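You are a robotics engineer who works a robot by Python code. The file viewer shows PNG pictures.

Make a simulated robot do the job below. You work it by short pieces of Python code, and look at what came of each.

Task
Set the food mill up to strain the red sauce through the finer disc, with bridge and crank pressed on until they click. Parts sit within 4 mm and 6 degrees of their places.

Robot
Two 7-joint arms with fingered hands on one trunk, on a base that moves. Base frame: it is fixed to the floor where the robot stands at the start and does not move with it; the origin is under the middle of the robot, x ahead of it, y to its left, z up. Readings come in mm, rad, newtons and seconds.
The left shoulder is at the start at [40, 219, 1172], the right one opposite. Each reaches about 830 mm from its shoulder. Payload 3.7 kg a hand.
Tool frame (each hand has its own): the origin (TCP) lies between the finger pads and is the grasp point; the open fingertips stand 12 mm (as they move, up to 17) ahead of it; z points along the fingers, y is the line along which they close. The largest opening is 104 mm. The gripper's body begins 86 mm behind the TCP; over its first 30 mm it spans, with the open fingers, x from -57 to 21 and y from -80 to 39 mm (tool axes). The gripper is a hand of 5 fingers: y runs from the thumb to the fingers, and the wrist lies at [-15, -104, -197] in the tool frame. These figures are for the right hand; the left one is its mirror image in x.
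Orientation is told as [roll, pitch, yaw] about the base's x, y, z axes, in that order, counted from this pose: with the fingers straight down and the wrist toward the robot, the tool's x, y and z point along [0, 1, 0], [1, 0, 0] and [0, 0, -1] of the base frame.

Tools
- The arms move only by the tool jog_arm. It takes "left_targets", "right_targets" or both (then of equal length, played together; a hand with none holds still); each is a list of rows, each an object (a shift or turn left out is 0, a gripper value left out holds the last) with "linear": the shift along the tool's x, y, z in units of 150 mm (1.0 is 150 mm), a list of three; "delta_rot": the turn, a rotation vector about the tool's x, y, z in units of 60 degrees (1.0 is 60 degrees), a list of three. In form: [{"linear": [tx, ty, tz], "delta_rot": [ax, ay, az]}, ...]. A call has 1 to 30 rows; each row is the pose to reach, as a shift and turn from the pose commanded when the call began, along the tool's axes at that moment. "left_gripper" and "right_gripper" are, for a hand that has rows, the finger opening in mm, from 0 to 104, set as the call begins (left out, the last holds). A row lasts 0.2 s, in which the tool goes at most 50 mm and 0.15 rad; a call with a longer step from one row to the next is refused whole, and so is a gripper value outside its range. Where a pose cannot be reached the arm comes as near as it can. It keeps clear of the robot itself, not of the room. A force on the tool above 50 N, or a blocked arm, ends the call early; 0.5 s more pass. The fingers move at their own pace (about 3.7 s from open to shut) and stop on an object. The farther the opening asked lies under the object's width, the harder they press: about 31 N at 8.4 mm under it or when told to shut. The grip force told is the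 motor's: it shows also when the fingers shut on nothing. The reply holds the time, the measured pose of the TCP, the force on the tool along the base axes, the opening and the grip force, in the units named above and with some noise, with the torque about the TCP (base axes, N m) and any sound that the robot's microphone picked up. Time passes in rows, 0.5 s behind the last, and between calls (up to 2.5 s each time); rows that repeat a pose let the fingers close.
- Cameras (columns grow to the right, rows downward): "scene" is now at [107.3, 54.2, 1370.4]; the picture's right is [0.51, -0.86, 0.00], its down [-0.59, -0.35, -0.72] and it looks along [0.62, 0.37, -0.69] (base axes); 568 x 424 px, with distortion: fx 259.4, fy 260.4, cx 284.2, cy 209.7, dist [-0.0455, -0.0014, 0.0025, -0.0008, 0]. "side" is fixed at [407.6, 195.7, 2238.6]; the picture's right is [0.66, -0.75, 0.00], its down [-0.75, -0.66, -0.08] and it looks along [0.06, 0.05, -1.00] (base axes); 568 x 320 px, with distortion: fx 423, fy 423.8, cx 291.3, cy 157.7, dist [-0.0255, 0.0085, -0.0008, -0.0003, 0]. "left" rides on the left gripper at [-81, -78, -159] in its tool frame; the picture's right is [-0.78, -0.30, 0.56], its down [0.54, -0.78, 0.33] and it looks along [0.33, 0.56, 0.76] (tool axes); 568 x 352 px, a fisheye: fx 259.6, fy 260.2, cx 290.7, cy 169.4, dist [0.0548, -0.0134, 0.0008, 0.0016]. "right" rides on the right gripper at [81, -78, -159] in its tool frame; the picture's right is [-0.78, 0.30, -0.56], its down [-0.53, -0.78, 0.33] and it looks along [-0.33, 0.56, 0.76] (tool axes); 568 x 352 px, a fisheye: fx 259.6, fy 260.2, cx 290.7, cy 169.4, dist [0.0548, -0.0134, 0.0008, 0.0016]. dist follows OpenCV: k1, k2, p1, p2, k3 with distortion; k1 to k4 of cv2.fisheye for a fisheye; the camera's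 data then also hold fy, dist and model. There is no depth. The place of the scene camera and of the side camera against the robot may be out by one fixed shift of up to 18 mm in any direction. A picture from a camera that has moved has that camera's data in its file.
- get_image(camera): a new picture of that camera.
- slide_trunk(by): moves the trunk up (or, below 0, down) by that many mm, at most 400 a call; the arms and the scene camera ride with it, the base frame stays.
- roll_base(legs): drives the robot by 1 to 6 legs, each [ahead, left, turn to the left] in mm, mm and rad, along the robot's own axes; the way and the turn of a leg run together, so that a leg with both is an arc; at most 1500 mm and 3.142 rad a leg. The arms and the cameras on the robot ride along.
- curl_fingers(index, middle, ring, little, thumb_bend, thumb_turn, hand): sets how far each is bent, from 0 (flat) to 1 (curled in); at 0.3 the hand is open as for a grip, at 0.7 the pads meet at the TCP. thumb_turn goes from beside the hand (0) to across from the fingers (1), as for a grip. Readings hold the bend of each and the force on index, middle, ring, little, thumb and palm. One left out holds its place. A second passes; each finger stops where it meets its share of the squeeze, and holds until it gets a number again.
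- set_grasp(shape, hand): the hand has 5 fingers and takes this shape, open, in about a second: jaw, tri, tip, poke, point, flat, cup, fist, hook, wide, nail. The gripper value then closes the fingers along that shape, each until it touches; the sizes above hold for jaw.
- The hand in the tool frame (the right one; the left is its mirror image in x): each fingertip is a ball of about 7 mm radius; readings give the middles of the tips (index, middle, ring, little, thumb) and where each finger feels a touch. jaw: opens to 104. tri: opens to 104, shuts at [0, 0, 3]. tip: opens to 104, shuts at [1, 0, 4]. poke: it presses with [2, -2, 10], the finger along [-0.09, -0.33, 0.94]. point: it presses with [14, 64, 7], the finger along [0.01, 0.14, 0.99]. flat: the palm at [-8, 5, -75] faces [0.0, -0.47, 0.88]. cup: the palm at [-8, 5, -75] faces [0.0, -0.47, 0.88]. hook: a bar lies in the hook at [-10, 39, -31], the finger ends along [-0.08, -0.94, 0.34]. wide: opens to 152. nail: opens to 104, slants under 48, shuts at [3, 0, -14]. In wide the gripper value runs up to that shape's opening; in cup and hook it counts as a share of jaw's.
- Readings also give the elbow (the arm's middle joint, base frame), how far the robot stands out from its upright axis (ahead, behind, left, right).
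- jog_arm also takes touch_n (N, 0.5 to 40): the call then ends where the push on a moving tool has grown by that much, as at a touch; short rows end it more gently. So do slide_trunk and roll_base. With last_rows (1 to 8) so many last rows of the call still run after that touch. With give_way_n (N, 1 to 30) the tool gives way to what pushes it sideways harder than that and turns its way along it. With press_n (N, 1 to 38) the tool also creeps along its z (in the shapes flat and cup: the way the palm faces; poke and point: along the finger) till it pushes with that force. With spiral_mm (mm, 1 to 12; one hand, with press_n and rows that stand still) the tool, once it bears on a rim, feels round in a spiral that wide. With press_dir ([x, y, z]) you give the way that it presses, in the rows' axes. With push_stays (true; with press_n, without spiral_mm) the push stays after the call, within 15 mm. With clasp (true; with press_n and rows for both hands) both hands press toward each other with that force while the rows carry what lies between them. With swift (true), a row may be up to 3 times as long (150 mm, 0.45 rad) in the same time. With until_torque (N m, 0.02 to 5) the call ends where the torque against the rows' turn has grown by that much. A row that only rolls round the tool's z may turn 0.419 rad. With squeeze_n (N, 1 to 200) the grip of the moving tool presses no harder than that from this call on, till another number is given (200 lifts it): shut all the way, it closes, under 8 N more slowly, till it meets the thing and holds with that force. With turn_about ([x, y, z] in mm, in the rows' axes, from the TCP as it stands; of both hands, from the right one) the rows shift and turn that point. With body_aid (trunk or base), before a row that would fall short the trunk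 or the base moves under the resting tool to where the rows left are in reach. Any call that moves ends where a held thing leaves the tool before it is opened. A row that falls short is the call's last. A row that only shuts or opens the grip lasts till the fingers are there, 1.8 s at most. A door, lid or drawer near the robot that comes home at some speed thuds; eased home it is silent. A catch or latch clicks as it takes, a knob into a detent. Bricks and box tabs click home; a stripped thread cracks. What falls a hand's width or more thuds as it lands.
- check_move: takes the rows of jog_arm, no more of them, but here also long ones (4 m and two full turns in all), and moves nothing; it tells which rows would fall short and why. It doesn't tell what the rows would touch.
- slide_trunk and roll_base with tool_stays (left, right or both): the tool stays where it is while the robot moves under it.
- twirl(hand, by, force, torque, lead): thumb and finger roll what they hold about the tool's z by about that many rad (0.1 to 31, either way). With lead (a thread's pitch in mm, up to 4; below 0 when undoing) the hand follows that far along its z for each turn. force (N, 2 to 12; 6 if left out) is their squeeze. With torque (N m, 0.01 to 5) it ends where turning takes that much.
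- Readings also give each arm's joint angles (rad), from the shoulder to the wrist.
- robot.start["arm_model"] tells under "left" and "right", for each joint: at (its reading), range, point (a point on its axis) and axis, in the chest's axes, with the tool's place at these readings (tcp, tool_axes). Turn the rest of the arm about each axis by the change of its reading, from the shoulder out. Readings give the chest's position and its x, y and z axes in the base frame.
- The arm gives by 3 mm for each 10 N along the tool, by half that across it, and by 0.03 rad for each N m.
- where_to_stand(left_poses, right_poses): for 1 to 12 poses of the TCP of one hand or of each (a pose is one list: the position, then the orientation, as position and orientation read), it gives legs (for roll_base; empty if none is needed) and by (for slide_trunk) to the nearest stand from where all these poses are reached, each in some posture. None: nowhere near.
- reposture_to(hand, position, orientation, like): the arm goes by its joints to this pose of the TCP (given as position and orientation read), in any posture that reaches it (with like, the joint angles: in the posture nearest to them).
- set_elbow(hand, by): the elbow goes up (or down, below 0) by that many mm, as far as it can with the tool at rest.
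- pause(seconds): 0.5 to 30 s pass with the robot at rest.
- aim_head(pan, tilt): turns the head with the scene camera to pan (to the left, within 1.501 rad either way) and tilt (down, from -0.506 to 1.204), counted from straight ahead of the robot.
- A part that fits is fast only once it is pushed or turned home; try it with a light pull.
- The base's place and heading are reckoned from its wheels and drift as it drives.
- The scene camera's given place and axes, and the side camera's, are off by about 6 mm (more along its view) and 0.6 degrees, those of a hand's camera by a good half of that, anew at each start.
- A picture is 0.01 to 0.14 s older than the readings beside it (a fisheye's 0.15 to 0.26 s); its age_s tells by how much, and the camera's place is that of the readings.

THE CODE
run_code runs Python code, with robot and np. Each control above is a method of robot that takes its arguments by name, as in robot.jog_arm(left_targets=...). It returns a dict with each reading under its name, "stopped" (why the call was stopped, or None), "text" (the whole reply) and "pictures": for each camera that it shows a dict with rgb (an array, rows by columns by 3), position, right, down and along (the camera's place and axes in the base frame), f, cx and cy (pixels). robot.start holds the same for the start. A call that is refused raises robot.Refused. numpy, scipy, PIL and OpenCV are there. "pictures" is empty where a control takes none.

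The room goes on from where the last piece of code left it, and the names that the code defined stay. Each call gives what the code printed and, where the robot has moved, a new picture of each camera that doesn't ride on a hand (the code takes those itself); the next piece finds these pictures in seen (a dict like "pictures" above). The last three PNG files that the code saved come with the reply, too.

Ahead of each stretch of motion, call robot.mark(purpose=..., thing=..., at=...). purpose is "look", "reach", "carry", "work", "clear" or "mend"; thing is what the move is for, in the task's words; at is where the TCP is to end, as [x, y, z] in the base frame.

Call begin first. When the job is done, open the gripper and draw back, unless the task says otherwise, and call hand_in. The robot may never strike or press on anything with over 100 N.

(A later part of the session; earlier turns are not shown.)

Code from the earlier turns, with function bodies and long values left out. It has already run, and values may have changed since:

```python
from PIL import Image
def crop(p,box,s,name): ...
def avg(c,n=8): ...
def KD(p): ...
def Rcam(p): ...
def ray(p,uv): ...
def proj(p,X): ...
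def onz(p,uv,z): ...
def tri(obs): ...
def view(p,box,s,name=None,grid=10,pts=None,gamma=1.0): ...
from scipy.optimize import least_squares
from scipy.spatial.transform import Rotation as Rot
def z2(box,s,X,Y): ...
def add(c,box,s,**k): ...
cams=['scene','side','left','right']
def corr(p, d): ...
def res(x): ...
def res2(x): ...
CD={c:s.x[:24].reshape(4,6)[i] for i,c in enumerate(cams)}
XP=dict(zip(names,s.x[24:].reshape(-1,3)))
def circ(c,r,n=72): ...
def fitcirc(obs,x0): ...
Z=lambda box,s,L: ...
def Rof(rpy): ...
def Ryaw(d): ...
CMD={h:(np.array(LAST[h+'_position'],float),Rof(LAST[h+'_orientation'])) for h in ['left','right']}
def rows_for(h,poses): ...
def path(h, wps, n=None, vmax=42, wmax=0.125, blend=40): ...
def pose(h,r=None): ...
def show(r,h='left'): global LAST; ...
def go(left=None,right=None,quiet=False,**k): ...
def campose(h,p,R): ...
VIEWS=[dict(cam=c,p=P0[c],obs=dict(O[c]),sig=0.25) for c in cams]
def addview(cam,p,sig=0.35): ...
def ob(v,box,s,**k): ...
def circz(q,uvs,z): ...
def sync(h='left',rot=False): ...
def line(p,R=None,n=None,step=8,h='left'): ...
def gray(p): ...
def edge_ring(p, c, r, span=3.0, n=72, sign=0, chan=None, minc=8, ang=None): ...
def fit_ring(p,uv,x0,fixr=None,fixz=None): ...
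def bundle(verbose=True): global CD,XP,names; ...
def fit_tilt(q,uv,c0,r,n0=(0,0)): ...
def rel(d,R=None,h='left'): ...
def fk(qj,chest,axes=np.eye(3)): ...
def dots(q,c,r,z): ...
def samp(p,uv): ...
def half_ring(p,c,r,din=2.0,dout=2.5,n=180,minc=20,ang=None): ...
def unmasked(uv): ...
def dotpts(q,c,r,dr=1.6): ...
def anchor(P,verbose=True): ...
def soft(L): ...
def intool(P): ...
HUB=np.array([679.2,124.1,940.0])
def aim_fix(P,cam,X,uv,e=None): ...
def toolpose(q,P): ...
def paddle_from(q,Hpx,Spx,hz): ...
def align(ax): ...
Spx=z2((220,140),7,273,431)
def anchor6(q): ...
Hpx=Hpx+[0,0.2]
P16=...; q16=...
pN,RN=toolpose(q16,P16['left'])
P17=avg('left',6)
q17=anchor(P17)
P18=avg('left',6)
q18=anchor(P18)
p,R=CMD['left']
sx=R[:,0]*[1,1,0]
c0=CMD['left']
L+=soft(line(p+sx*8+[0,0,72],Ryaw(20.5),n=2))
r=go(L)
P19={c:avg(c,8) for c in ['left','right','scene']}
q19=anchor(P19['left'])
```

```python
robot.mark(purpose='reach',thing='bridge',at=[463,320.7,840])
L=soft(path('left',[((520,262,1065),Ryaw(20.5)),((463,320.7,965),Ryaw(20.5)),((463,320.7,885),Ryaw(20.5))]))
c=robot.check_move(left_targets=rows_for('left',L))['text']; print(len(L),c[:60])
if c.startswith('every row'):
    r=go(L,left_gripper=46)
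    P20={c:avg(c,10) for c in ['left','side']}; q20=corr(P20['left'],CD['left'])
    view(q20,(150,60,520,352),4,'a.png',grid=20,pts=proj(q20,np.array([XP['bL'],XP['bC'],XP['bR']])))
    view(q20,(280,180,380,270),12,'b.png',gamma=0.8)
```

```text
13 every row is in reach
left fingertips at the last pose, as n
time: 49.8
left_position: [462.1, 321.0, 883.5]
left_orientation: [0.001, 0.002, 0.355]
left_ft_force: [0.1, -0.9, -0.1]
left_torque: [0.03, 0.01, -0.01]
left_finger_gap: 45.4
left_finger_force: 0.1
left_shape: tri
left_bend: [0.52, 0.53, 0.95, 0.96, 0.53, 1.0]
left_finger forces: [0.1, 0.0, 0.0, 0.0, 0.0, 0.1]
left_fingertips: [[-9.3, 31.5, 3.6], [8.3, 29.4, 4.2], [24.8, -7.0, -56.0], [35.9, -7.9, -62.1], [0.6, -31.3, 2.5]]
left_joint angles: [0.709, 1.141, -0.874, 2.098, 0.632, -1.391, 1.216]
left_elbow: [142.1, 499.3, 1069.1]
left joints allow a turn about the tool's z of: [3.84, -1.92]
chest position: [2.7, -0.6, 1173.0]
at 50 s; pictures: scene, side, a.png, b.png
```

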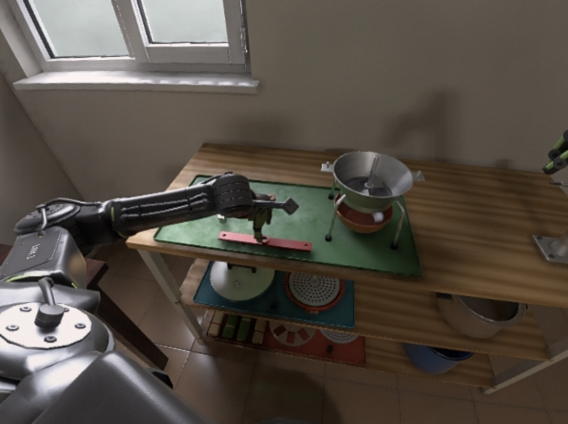

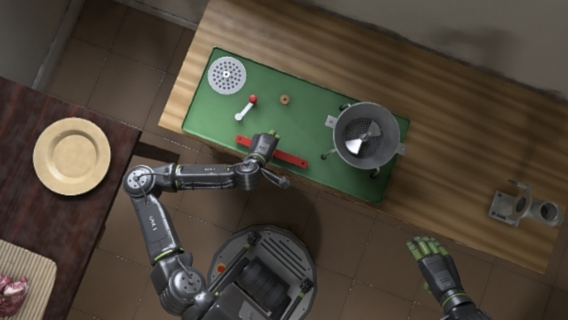

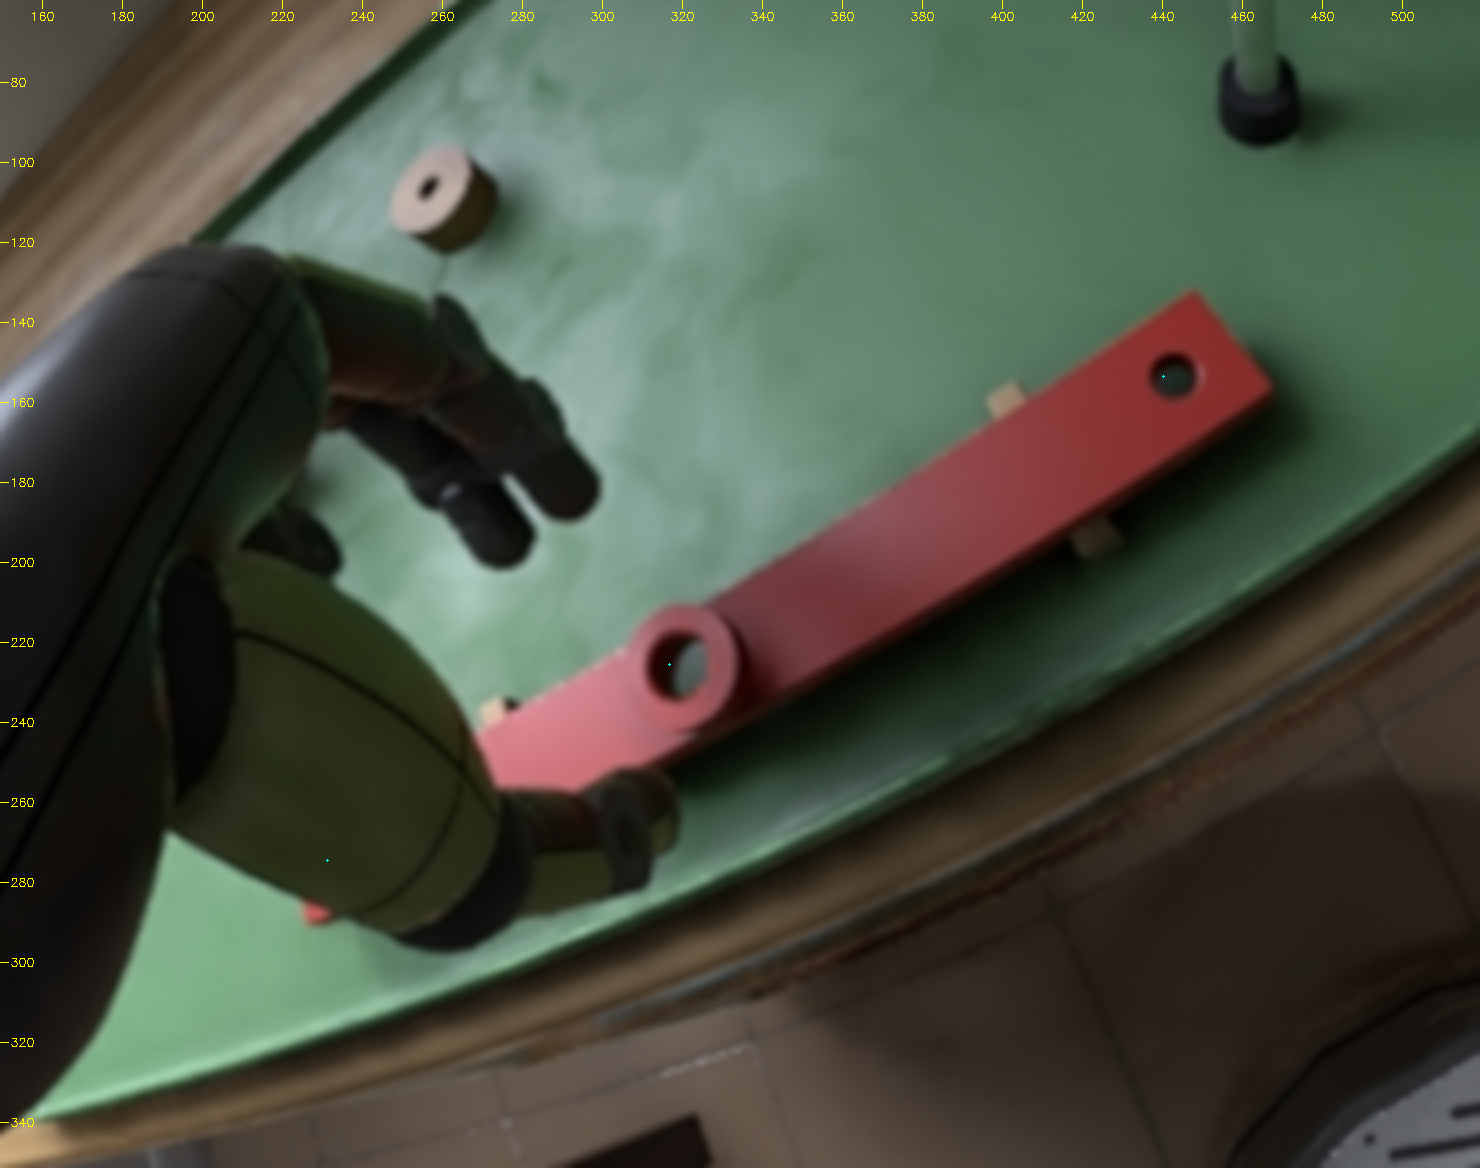

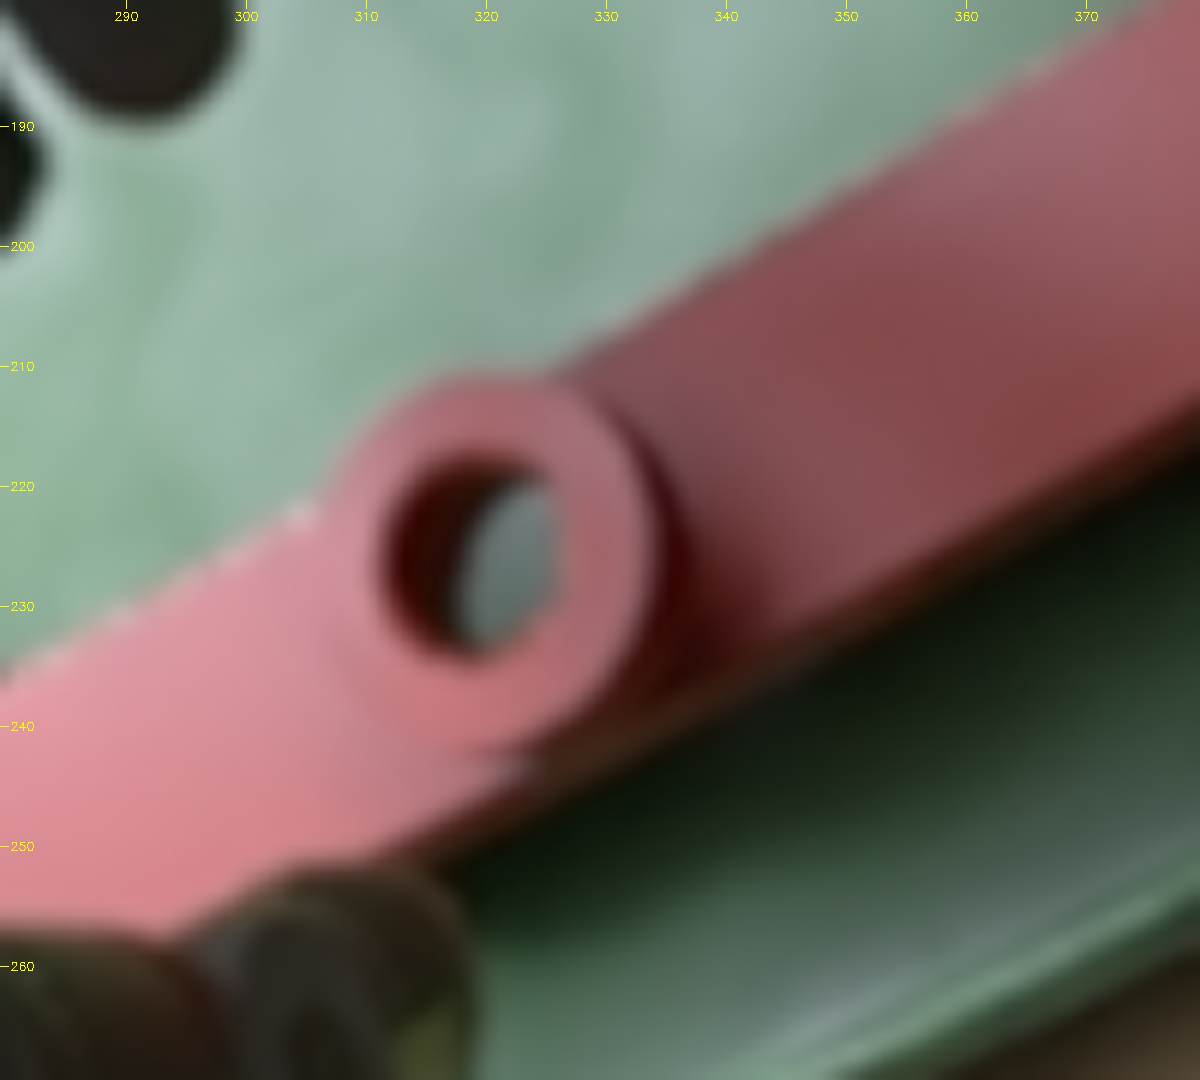

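```python
q=q20
def hole_px(q,c,r):
    for it in range(3):
        uv=half_ring(q,c,r,din=1.8,dout=1.8,n=72); f=fit_ring(q,uv,[*c,r],fixz=c[2]); c=f[0][:3]
    return proj(q,c),f
def redimg(q):
    qq=dict(q); g=q['f64']; red=np.clip((g[...,0]-g[...,1])*2+g[...,0]*0.5,-100,400); qq['f64']=np.dstack([red]*3); return qq
Cpx,f=hole_px(redimg(q),onz(q,z2((280,180),12,474,556),848.5),7); print(f)
Rpx,f2=hole_px(redimg(q),onz(q,z2((150,60),4,1173,376),840.6),4.7); print(f2)
d=f2[0][:2]-f[0][:2]; print(np.linalg.norm(d),np.degrees(np.arctan2(d[1],d[0])))
u=d/np.linalg.norm(d); nrm=np.array([-u[1],u[0]])
def lat(X): return ((X[:,:2]-f[0][:2])@nrm).round(2)
print('far edge',lat(onz(q,np.array(Z((280,180),12,[(700,285),(1000,108),(100,618)])),840.6)))
print('near top edge',lat(onz(q,np.array(Z((280,180),12,[(900,560),(1100,447),(450,812)])),840.6)))
for z in (834,832,830): print('near bottom edge',z,lat(onz(q,np.array(Z((280,180),12,[(900,608),(1100,494),(600,775)])),z)))
pN,RN=toolpose(q,P20['left']); print(pN,CMD['left'][0],RN.T@(f[0][:3]-pN))
print('stand top',tri([(q,z2((150,60),4,429,187)),(VIEWS[1]['q'],np.array([284.2,99.3]))]))
view(P20['side'],(270,85,300,115),20,'a.png');
```

```text
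(array([462.62, 318.92, 848.5 ,   6.87]), np.float64(0.07), 72)
(array([502.38, 212.91, 840.6 ,   4.5 ]), np.float64(0.03), 72)
113.22092430288671 -69.44099332969178
far edge [12.11 11.71 13.4 ]
near top edge [-12.44 -12.5  -12.93]
near bottom edge 834 [-13.41 -13.33 -13.7 ]
near bottom edge 832 [-12.83 -12.75 -13.12]
near bottom edge 830 [-12.25 -12.16 -12.54]
[460.26750405 322.5213147  883.25009917] [463.  320.7 885. ] [-4.24016604  1.07744434 34.74094418]
stand top (array([622.50768575, 402.1757409 , 840.41956553]), [array([-0.3,  0.4]), array([0.2, 0. ])])
at 50 s; pictures: a.png
```

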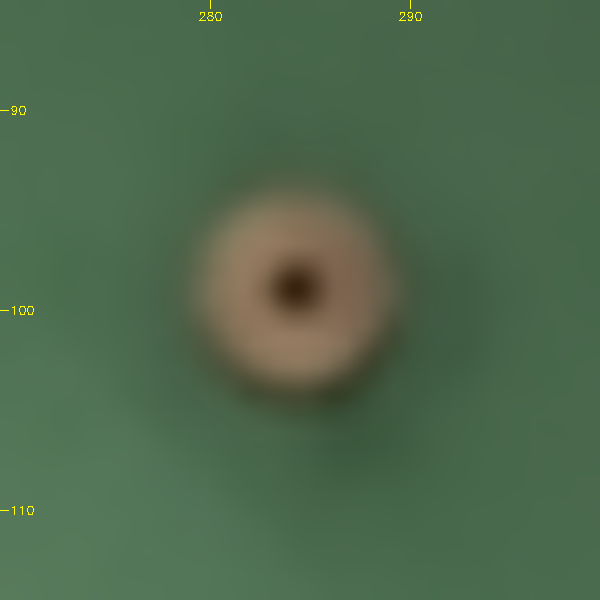

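```python
p,R=CMD['left']
r=go(soft(line(p+R@[-3.8,1.5,44.2],n=3)))
P21=avg('left',6); qt=intool(P21)
def bridge_in_tool(P,C0,R0_):
    qt=redimg(intool(P)); Cpx,f=hole_px(qt,np.array(C0,float),6.9); Rpx,f2=hole_px(qt,np.array(R0_,float),4.5); return Cpx,Rpx,f,f2
Cpx,Rpx,f,f2=bridge_in_tool(P21,(0,0,-9.5),(-113,0,-1.6)); print(f,f2,np.linalg.norm((f2[0]-f[0])[:2]))
view(P21,(200,90,480,300),5,'a.png',grid=20,pts=[Cpx,Rpx]);
```

```text
time: 51.0
left_position: [465.0, 317.1, 839.3]
left_orientation: [0.001, 0.002, 0.355]
left_ft_force: [0.3, 0.0, 0.5]
left_torque: [-0.01, 0.0, 0.03]
left_finger_gap: 45.4
left_finger_force: 0.1
left_shape: tri
left_bend: [0.52, 0.53, 0.95, 0.96, 0.53, 1.0]
left_finger forces: [0.0, 0.1, 0.1, 0.0, 0.1, 0.0]
left_fingertips: [[-9.3, 31.5, 3.6], [8.3, 29.4, 4.2], [24.8, -7.0, -56.0], [35.9, -7.9, -62.1], [0.6, -31.3, 2.5]]
left_joint angles: [0.637, 1.091, -0.915, 2.032, 0.527, -1.318, 1.246]
left_elbow: [145.8, 493.8, 1052.1]
left joints allow a turn about the tool's z of: [3.84, -1.92]
chest position: [2.7, -0.7, 1173.0]
(array([ 2.6 , -1.43, -9.5 ,  6.85]), np.float64(0.09), 72) (array([-109.95,   -0.73,   -1.6 ,    4.56]), np.float64(0.05), 72) 112.55217678925628
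at 51 s; pictures: scene, side, a.png
```

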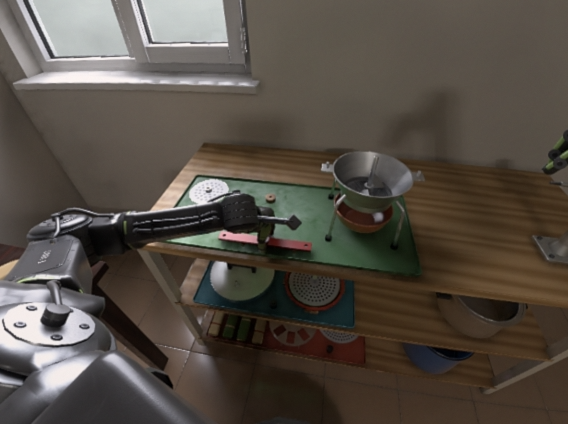

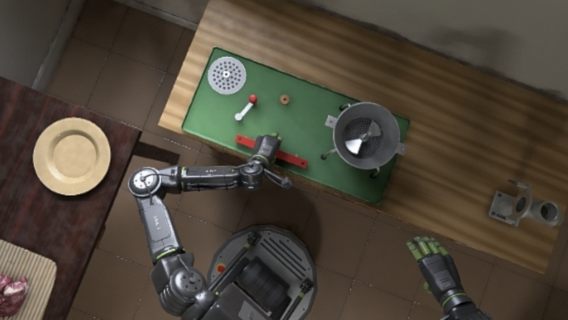

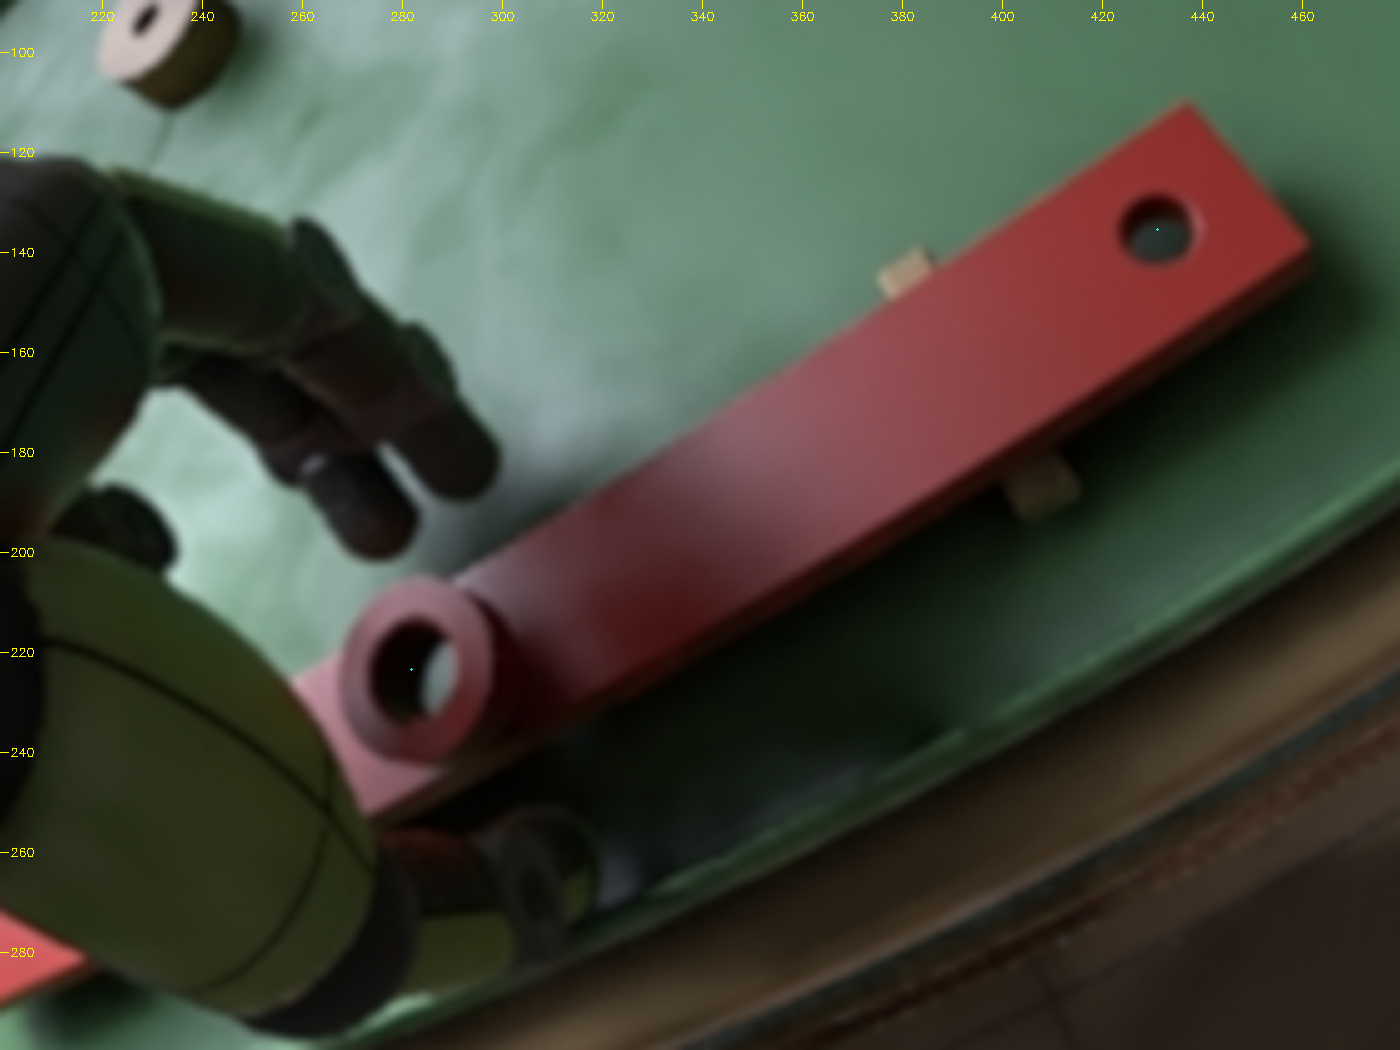

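```python
p,R=CMD['left']
r=go([(p+R@[2.8,-0.6,0.4],R)]*6,left_gripper=14,squeeze_n=12)
P22=avg('left',6)
Cpx,Rpx,f,f2=bridge_in_tool(P22,(0,0,-9.5),(-113,0,-1.6)); print(f,f2,np.linalg.norm((f2[0]-f[0])[:2]))
view(P22,(200,90,480,300),5,'a.png',grid=20,pts=[Cpx,Rpx]);
```

```text
time: 52.6
left_position: [463.4, 320.0, 838.9]
left_orientation: [0.003, 0.002, 0.355]
left_ft_force: [0.0, 0.0, -0.1]
left_mean force: [0.24, 0.14, 0.01]
left_torque: [-0.01, -0.01, -0.05]
left_finger_gap: 21.6
left_finger_force: 12.3
left_shape: tri
left_bend: [0.62, 0.62, 1.0, 1.0, 0.62, 1.0]
left_finger forces: [4.9, 6.3, 0.0, 0.0, 11.2, 0.1]
left_fingertips: [[-8.0, 17.4, 3.5], [8.2, 18.0, 4.4], [25.3, -7.3, -63.4], [35.7, -8.3, -67.6], [-0.4, -17.5, 3.2]]
left_touch: [[-9.3, 12.7, 3.7], [7.8, 13.7, 4.1], -, -, [0.3, -12.8, 3.7]]
left_joint angles: [0.63, 1.103, -0.913, 2.035, 0.529, -1.309, 1.248]
left_elbow: [141.9, 497.9, 1053.6]
left joints allow a turn about the tool's z of: [3.84, -1.92]
chest position: [2.6, -0.6, 1173.0]
(array([ 0.38,  1.24, -9.5 ,  7.09]), np.float64(0.25), 72) (array([-113.13,    3.37,   -1.6 ,    4.39]), np.float64(0.06), 72) 113.52998282392188
at 53 s; pictures: scene, side, a.png
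```

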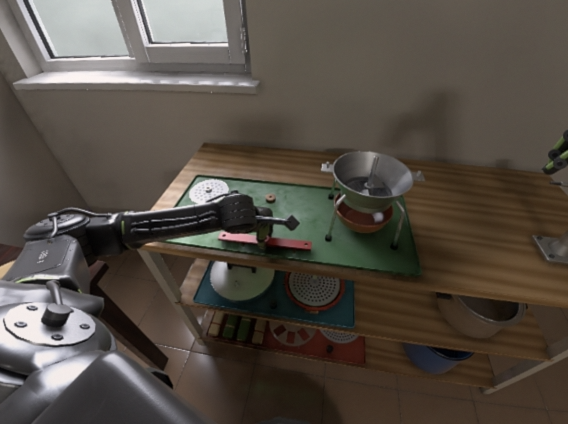

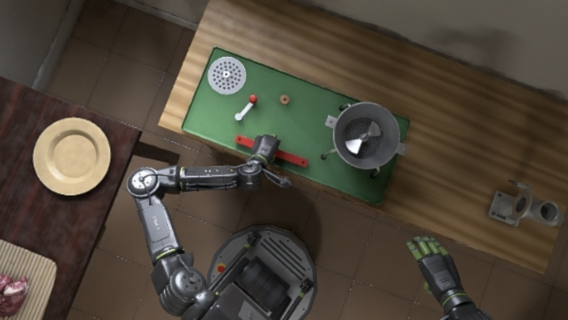

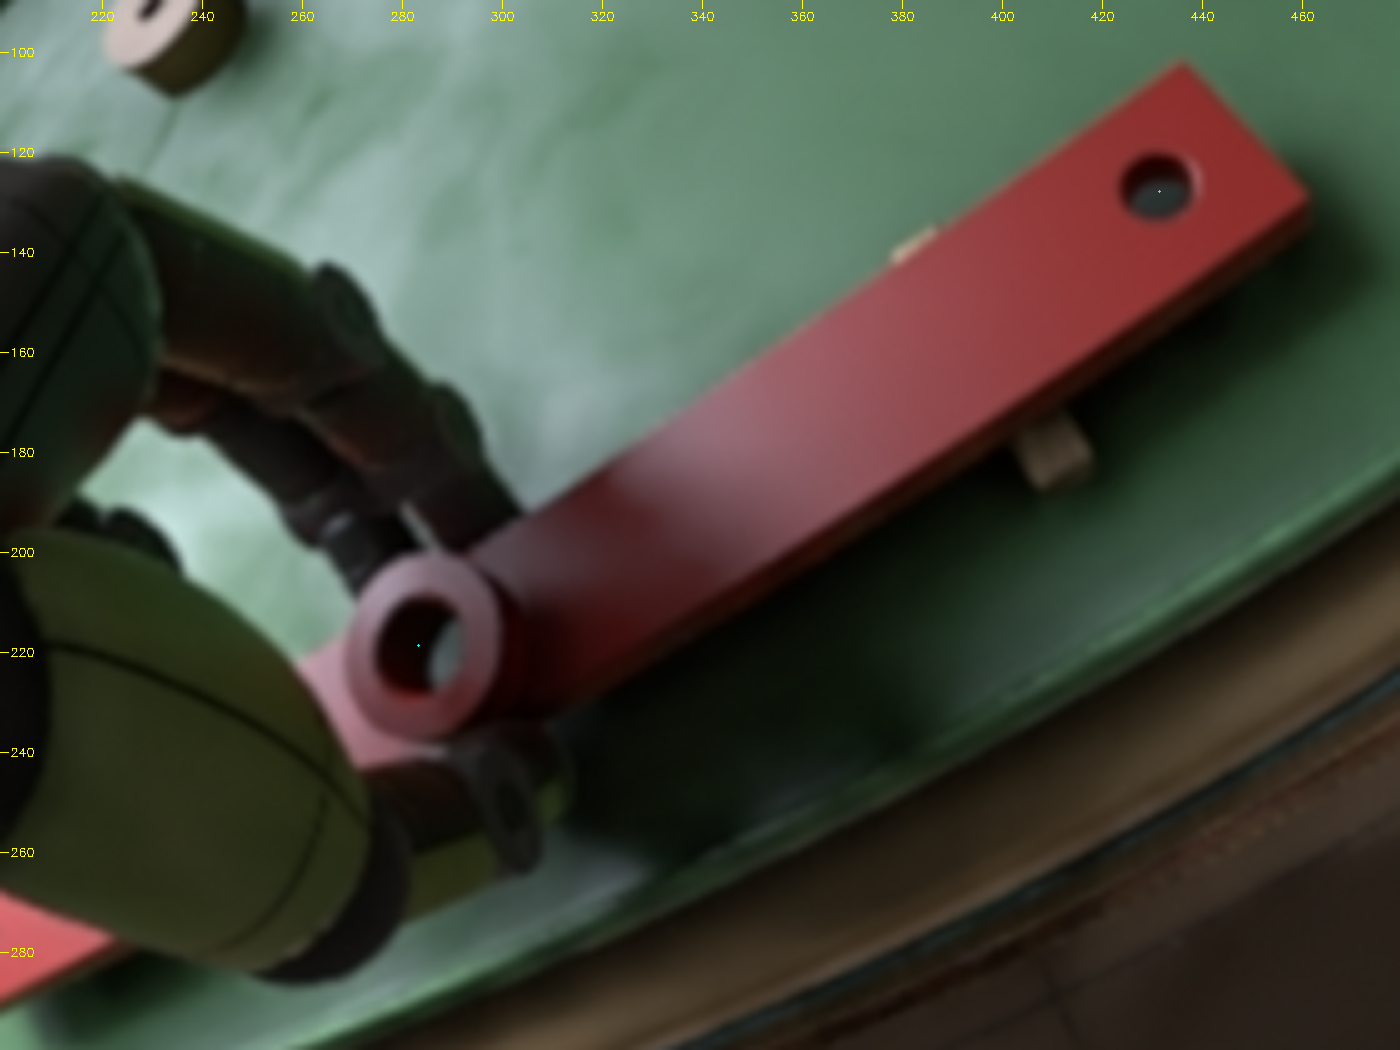

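```python
robot.mark(purpose='carry',thing='bridge',at=[679.3,124.5,1007])
p,R=CMD['left']
L=[(p+[0,0,z],R) for z in (4,14)]
c0=CMD['left']; CMD['left']=L[-1]
L+=path('left',[(p+[0,0,130],R),((520,275,1085),R),((679,124,1090),R),((679,124,1072),R)],vmax=34,blend=32); CMD['left']=c0
L+=[(np.array([679,124,z]),R) for z in (1066,1062,1060.5,1060)]
c=robot.check_move(left_targets=rows_for('left',L))['text']; print(len(L),c[:60])
if c.startswith('every row'):
    r=go(L)
    P23={c:avg(c,10) for c in cams}
    q23=anchor(P23['left'])
    view(q23,(200,90,480,320),5,'a.png',grid=20,pts=[Cpx,Rpx])
    Image.fromarray(np.hstack([view(P23['right'],(245,25,355,145),7,gamma=0.8),view(P23['scene'],(315,110,440,230),7,gamma=0.8)])).save('c.png')
    view(P23['side'],(310,90,420,190),10,'b.png',gamma=0.8)
```

```text
23 every row is in reach
left fingertips at the last pose, as n
time: 58.0
left_position: [678.1, 124.6, 1058.0]
left_orientation: [0.003, 0.0, 0.355]
left_ft_force: [0.4, -0.2, -1.0]
left_torque: [-0.02, 0.01, 0.01]
left_finger_gap: 21.9
left_finger_force: 11.9
left_shape: tri
left_bend: [0.62, 0.62, 1.0, 1.0, 0.62, 1.0]
left_finger forces: [4.7, 6.4, 0.1, 0.0, 11.1, 0.0]
left_fingertips: [[-8.0, 17.4, 3.5], [9.3, 17.7, 4.4], [25.6, -3.7, -64.8], [37.7, -5.6, -69.7], [-0.4, -17.5, 3.2]]
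left_touch: [[-7.9, 12.7, 4.0], [9.5, 12.8, 4.6], -, -, [-0.3, -12.2, 2.8]]
left_joint angles: [1.478, 0.213, -1.031, 1.031, 0.642, -1.607, 0.951]
left_elbow: [353.0, 265.8, 1157.3]
left joints allow a turn about the tool's z of: [1.396, -0.698]
chest position: [4.2, -0.1, 1173.1]
anchor shift [ 1.7 -0.8  0.3] 103 (np.float64(0.07), 108)
at 58 s; pictures: scene, side, a.png, c.png, b.png
```

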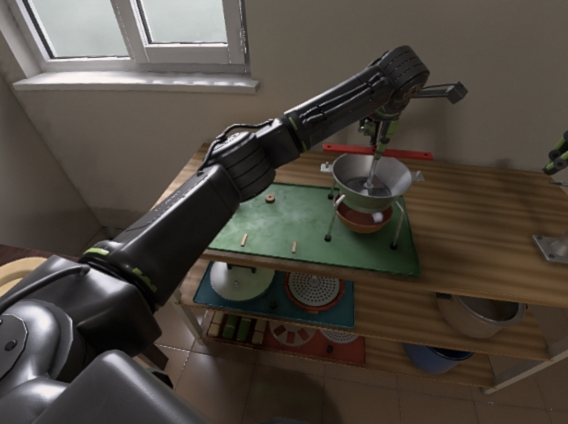

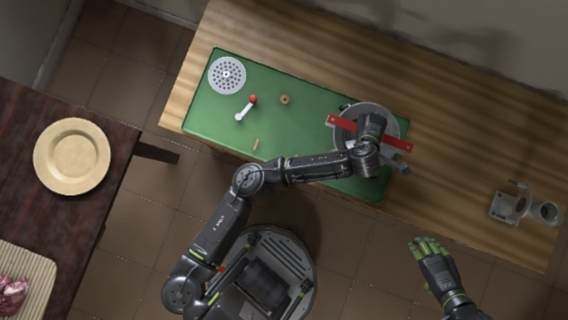

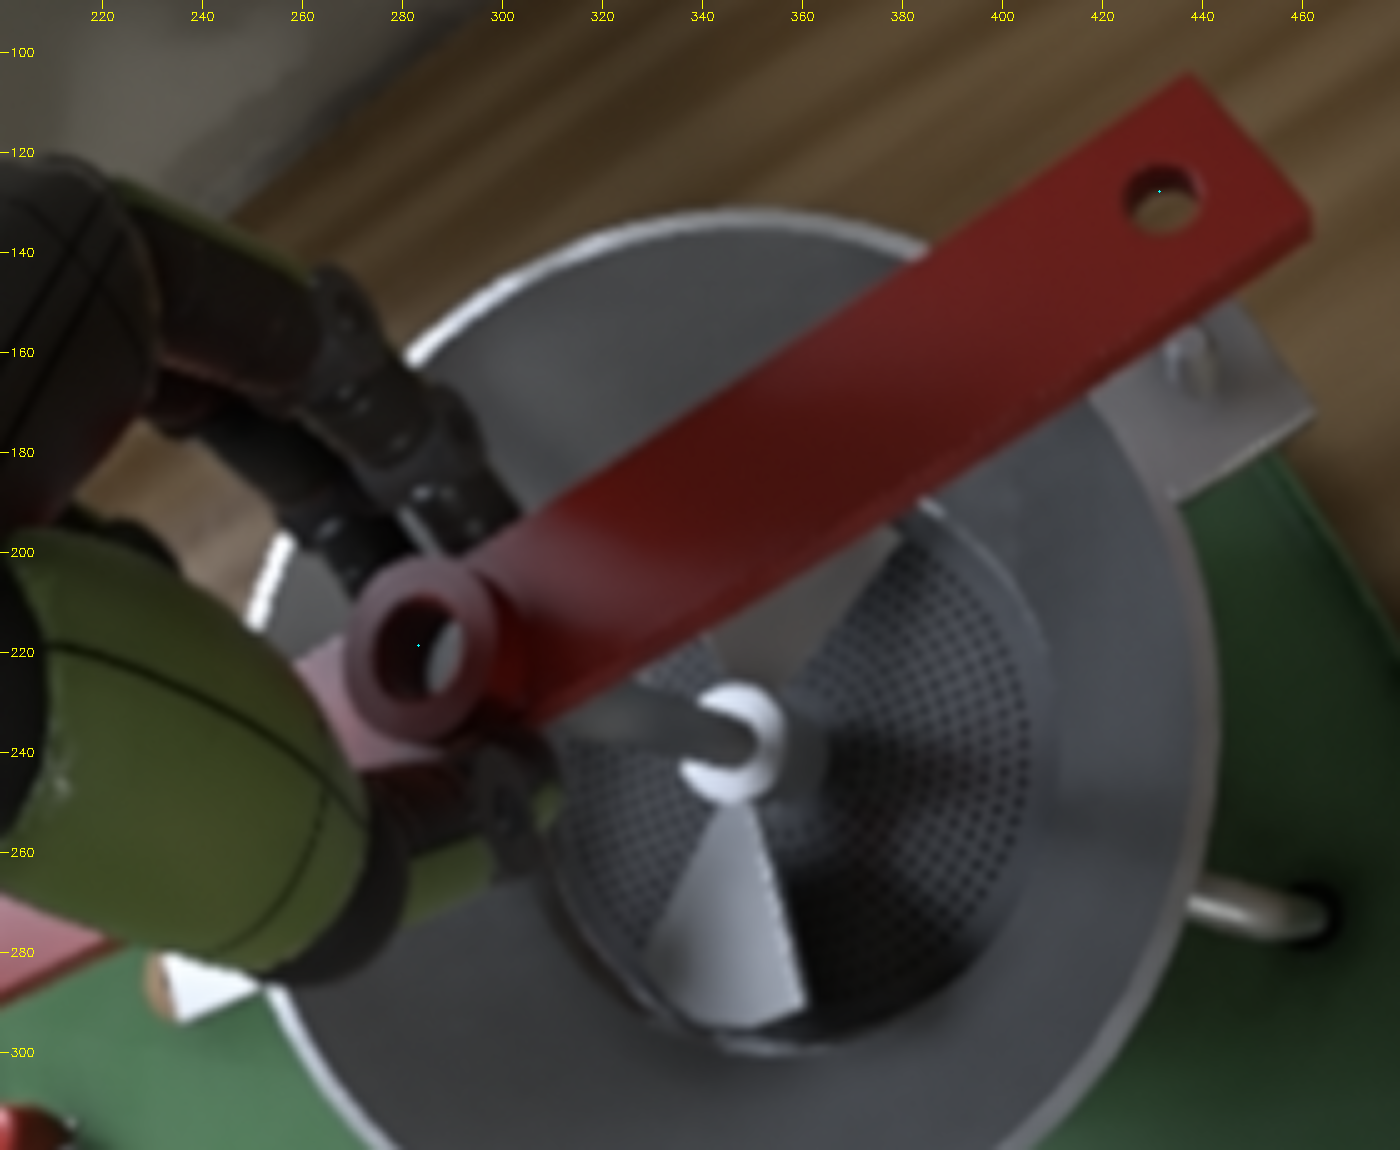

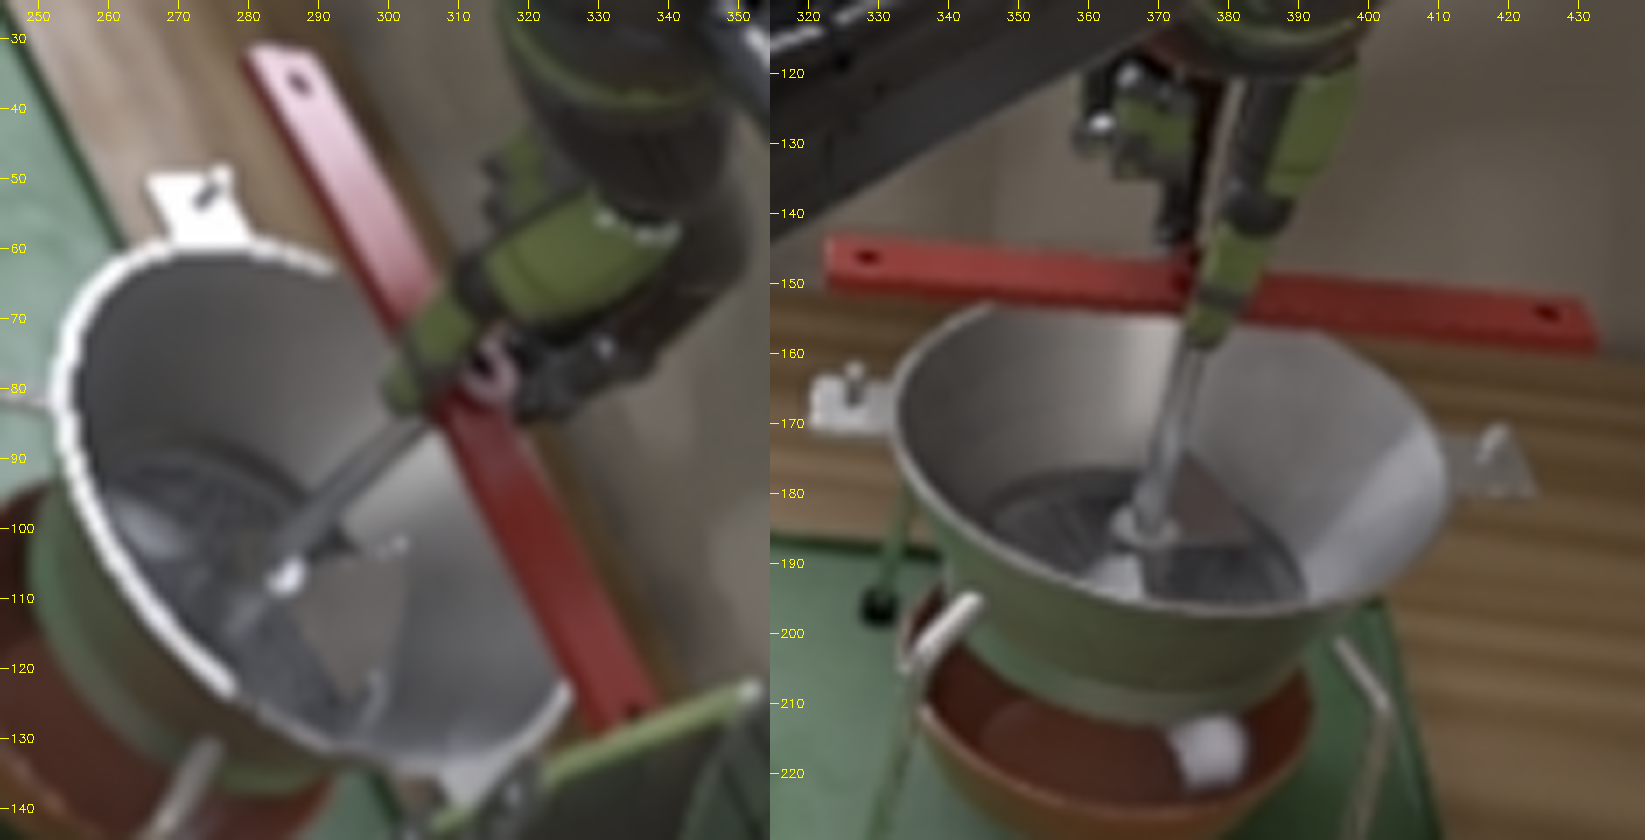

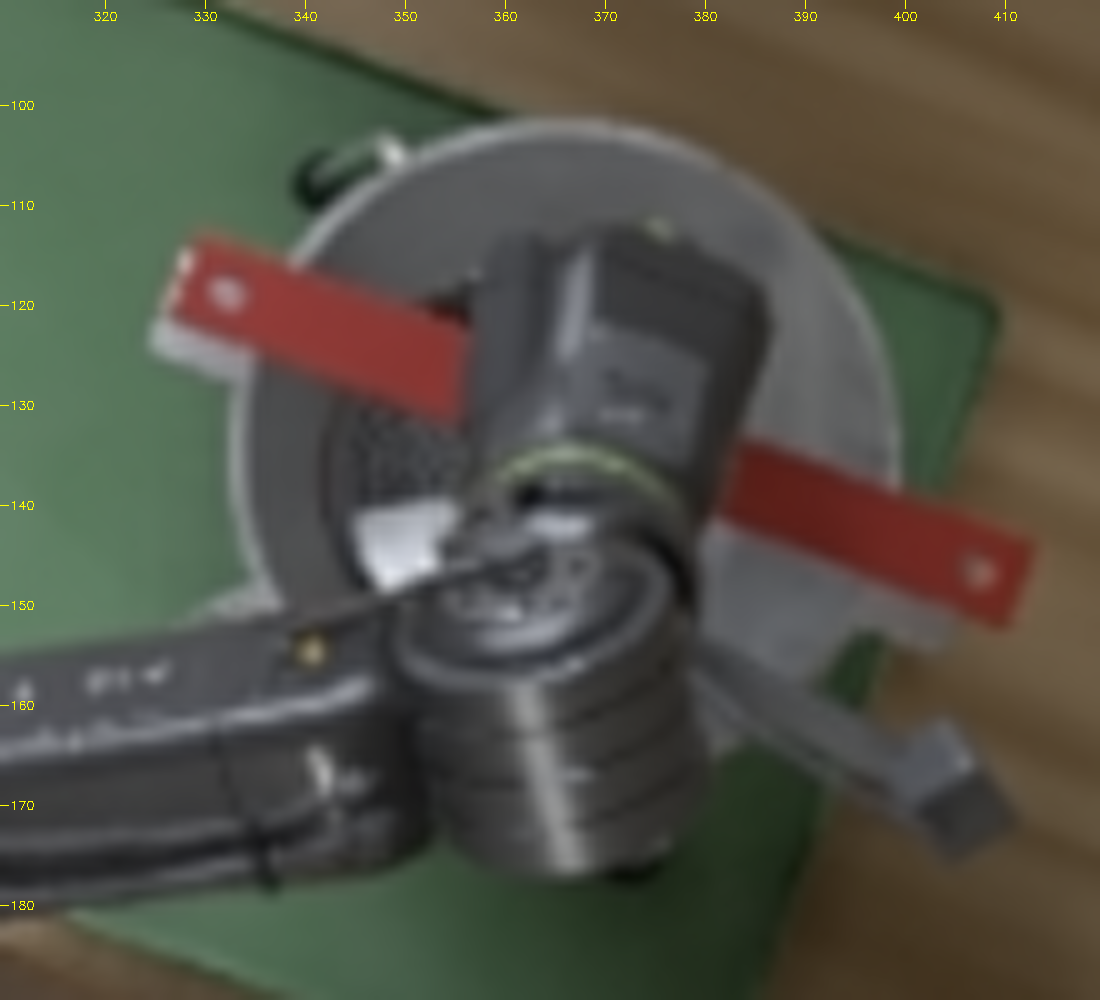

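```python
PR=np.array([719.0,19.5,1013.9]); PL=np.array([640.0,231.1,1013.9]); UL=(PL-PR)/np.linalg.norm(PL-PR); NF=np.cross(UL,[0,0,1.]); print(UL,NF,np.linalg.norm(PL-PR)/2)
RB0=np.c_[NF,UL,[0,0,1]]
def aim_fix3(P,cam,X,uv,e):
    q=corr(P,CD[cam]+e)
    s=least_squares(lambda x:np.r_[(proj(corr(q,x),np.array(X))-np.array(uv)).ravel()/0.2,x[:3]/2,x[3:]/0.003],np.zeros(6),x_scale=[1,1,1,.003,.003,.003]); print(cam,s.x.round(3),(s.fun[:-6]*0.2).round(2))
    return corr(q,s.x)
qr=aim_fix3(P23['right'],'right',[PL,HUB],[z2((245,25),7,220,177),z2((255,70),14,343,540)],VIEWS[5]['e'])
qs=aim_fix3(P23['scene'],'scene',[PL,PR],[z2((315,110),7,855-770,371),z2((315,110),7,1497-770,434)],VIEWS[0]['e'])
qo=aim_fix3(P23['side'],'side',[PL-[0,0,5],PR],[z2((310,90),10,212,315),z2((310,90),10,931,585)],VIEWS[1]['e'])
view(q23,(260,195,310,245),16,'a.png',gamma=0.6)
view(q23,(410,95,470,150),16,'b.png',gamma=0.6)
def fit_bridge(obs,x0):
    def f(x):
        R=Rot.from_rotvec(RB0@x[3:]).as_matrix()@RB0
        return np.concatenate([(proj(q,x[:3]+R@np.array(m))-uv)/s for q,m,uv,s in obs])
    s=least_squares(f,np.r_[x0,0,0,0],x_scale=[1,1,1,.01,.01,.01])
    print('plate top centre',s.x[:3].round(2),'rot(N,L,Z) deg',np.degrees(s.x[3:]).round(2),'res',s.fun.round(1))
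    sd=np.sqrt(np.diag(np.linalg.inv(s.jac.T@s.jac))); print('sd',sd[:3].round(2),np.degrees(sd[3:]).round(2))
    return s.x[:3],Rot.from_rotvec(RB0@s.x[3:]).as_matrix()
mC,mL,mR=(0,0,7.9),(0,113,0),(0,-113,0)
# model of the end corners from the picture on the table
cn=onz(q20,np.array(Z((150,60),4,[(1196,288),(1275,385)])),840.6); c0_=onz(q20,z2((150,60),4,1173,376),840.6); mc=(cn-c0_)@RB0+[0,-113,0]; print(mc)
obs=[(q23,mC,z2((200,90),5,417,649),0.3),(q23,mR,z2((200,90),5,1161,199),0.3),(q23,mc[0],z2((200,90),5,1189,68),0.5),(q23,mc[1],z2((200,90),5,1315,210),0.7),
 (qr,mL,z2((245,25),7,299,83),0.3),(qr,mC,z2((245,25),7,484,362),0.6),
 (qs,mL,z2((315,110),7,868-770,258),0.3),(qs,mR,z2((315,110),7,1547-770,312),0.3),
 (qo,(0,113,-4),z2((310,90),10,227,293),0.25),(qo,(0,-113,-4),z2((310,90),10,979,571),0.25)]
B,RB=fit_bridge(obs,[680,125,1060])
pN,RN=toolpose(q23,P23['left']); print(pN,RN.T@(B-pN))
```

```text
[-0.34976453  0.93683765  0.        ] [ 0.93683765  0.34976453 -0.        ] 112.93312180224187
right [ 0.686 -0.732  0.115  0.001  0.     0.002] [ 0.17  0.02 -0.16 -0.03]
scene [-0.309 -0.204 -1.317  0.     0.001 -0.003] [-0.11  0.12  0.1  -0.12]
side [-0.011 -0.219 -0.627  0.001  0.     0.001] [-0.08 -0.08  0.08  0.07]
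[[  12.40554842 -127.41640383    0.        ]
 [ -12.83211149 -127.98292008    0.        ]]
plate top centre [ 679.55  124.49 1060.42] rot(N,L,Z) deg [ 0.24 -1.03  0.64] res [-1.3  0.4 -0.4 -0.7  1.4 -0.4  1.3 -1.  -0.2  0.3 -1.8  0.3  0.7  0.5
 -0.9  3.   0.4 -0.4 -1.5 -1.1]
sd [0.23 0.18 0.31] [0.25 1.56 0.17]
[ 679.19248279  123.82241509 1057.90489427] [ 0.51439084  0.55971842 -2.51109145]
at 58 s; pictures: a.png, b.png
```

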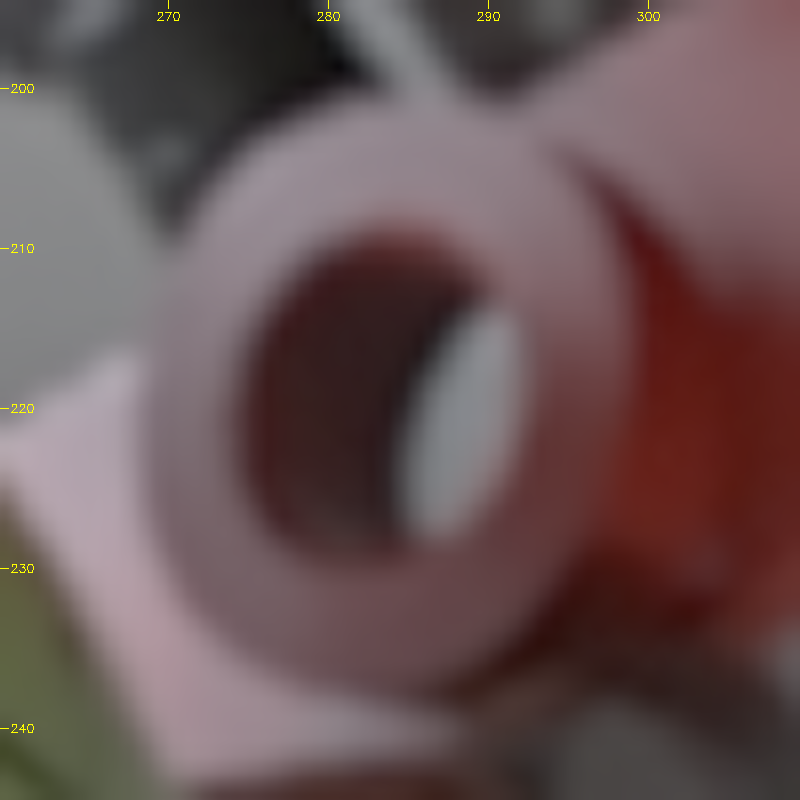

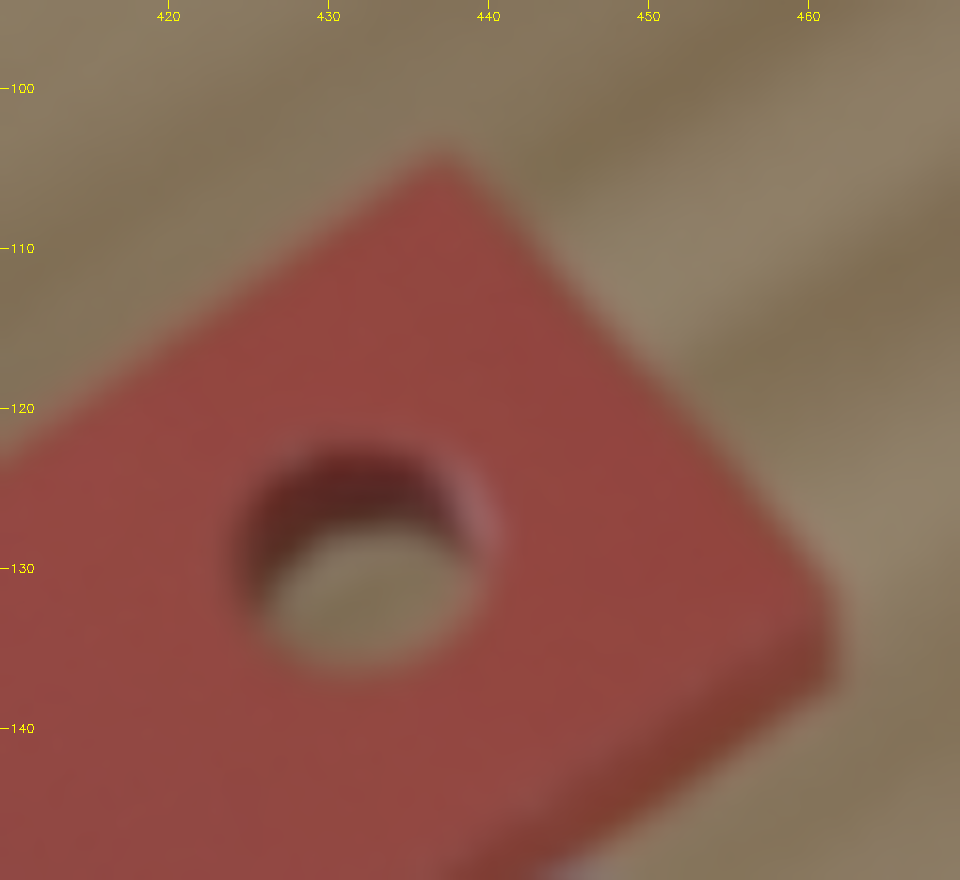

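```python
p,R=CMD['left']; Rn=Rot.from_rotvec(RB0@np.radians([-0.2,0.3,-0.64])).as_matrix()@R
L=[(p+[-0.3,-0.3,-z],Rn) for z in (3,6,8,10,12,15)]+[(p+[-0.1,0.4,-z],Rn) for z in (19,24,28,31,33)]
r=go(L,touch_n=2.5)
P24={c:avg(c,10) for c in cams}
q24=anchor(P24['left'])
view(q24,(200,90,480,320),5,'a.png',grid=20,pts=[o[2] for o in obs[:4]]+list(proj(q24,circ(PR,3,12))),gamma=0.7)
Image.fromarray(np.hstack([view(P24['right'],(245,25,355,145),7,gamma=0.8),view(P24['scene'],(315,110,440,230),7,gamma=0.8)])).save('c.png')
view(P24['side'],(310,90,420,190),10,'b.png',gamma=0.8);
```

```text
time: 60.6
left_position: [678.4, 125.3, 1026.3]
left_orientation: [-0.004, -0.001, 0.346]
left_ft_force: [-0.2, -0.1, -0.8]
left_torque: [0.0, 0.04, -0.02]
left_finger_gap: 20.4
left_finger_force: 11.9
left_shape: tri
left_bend: [0.62, 0.62, 1.0, 1.0, 0.63, 1.0]
left_finger forces: [4.9, 6.0, 0.0, 0.1, 10.9, 0.0]
left_fingertips: [[-8.3, 17.0, 5.0], [10.0, 17.4, 4.1], [25.6, -3.7, -64.8], [37.7, -5.6, -69.7], [0.4, -19.2, 2.8]]
left_touch: [[-8.2, 11.5, 3.4], [9.2, 13.8, 4.0], -, -, [0.6, -13.0, 3.3]]
left_joint angles: [1.422, 0.243, -1.066, 1.075, 0.646, -1.557, 0.99]
left_elbow: [349.9, 281.5, 1135.8]
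left joints allow a turn about the tool's z of: [1.396, -0.698]
chest position: [4.2, 0.1, 1172.6]
anchor shift [ 0.3 -0.9 -0.5] 96 (np.float64(0.1), 102)
at 61 s; pictures: scene, side, a.png, c.png, b.png
```

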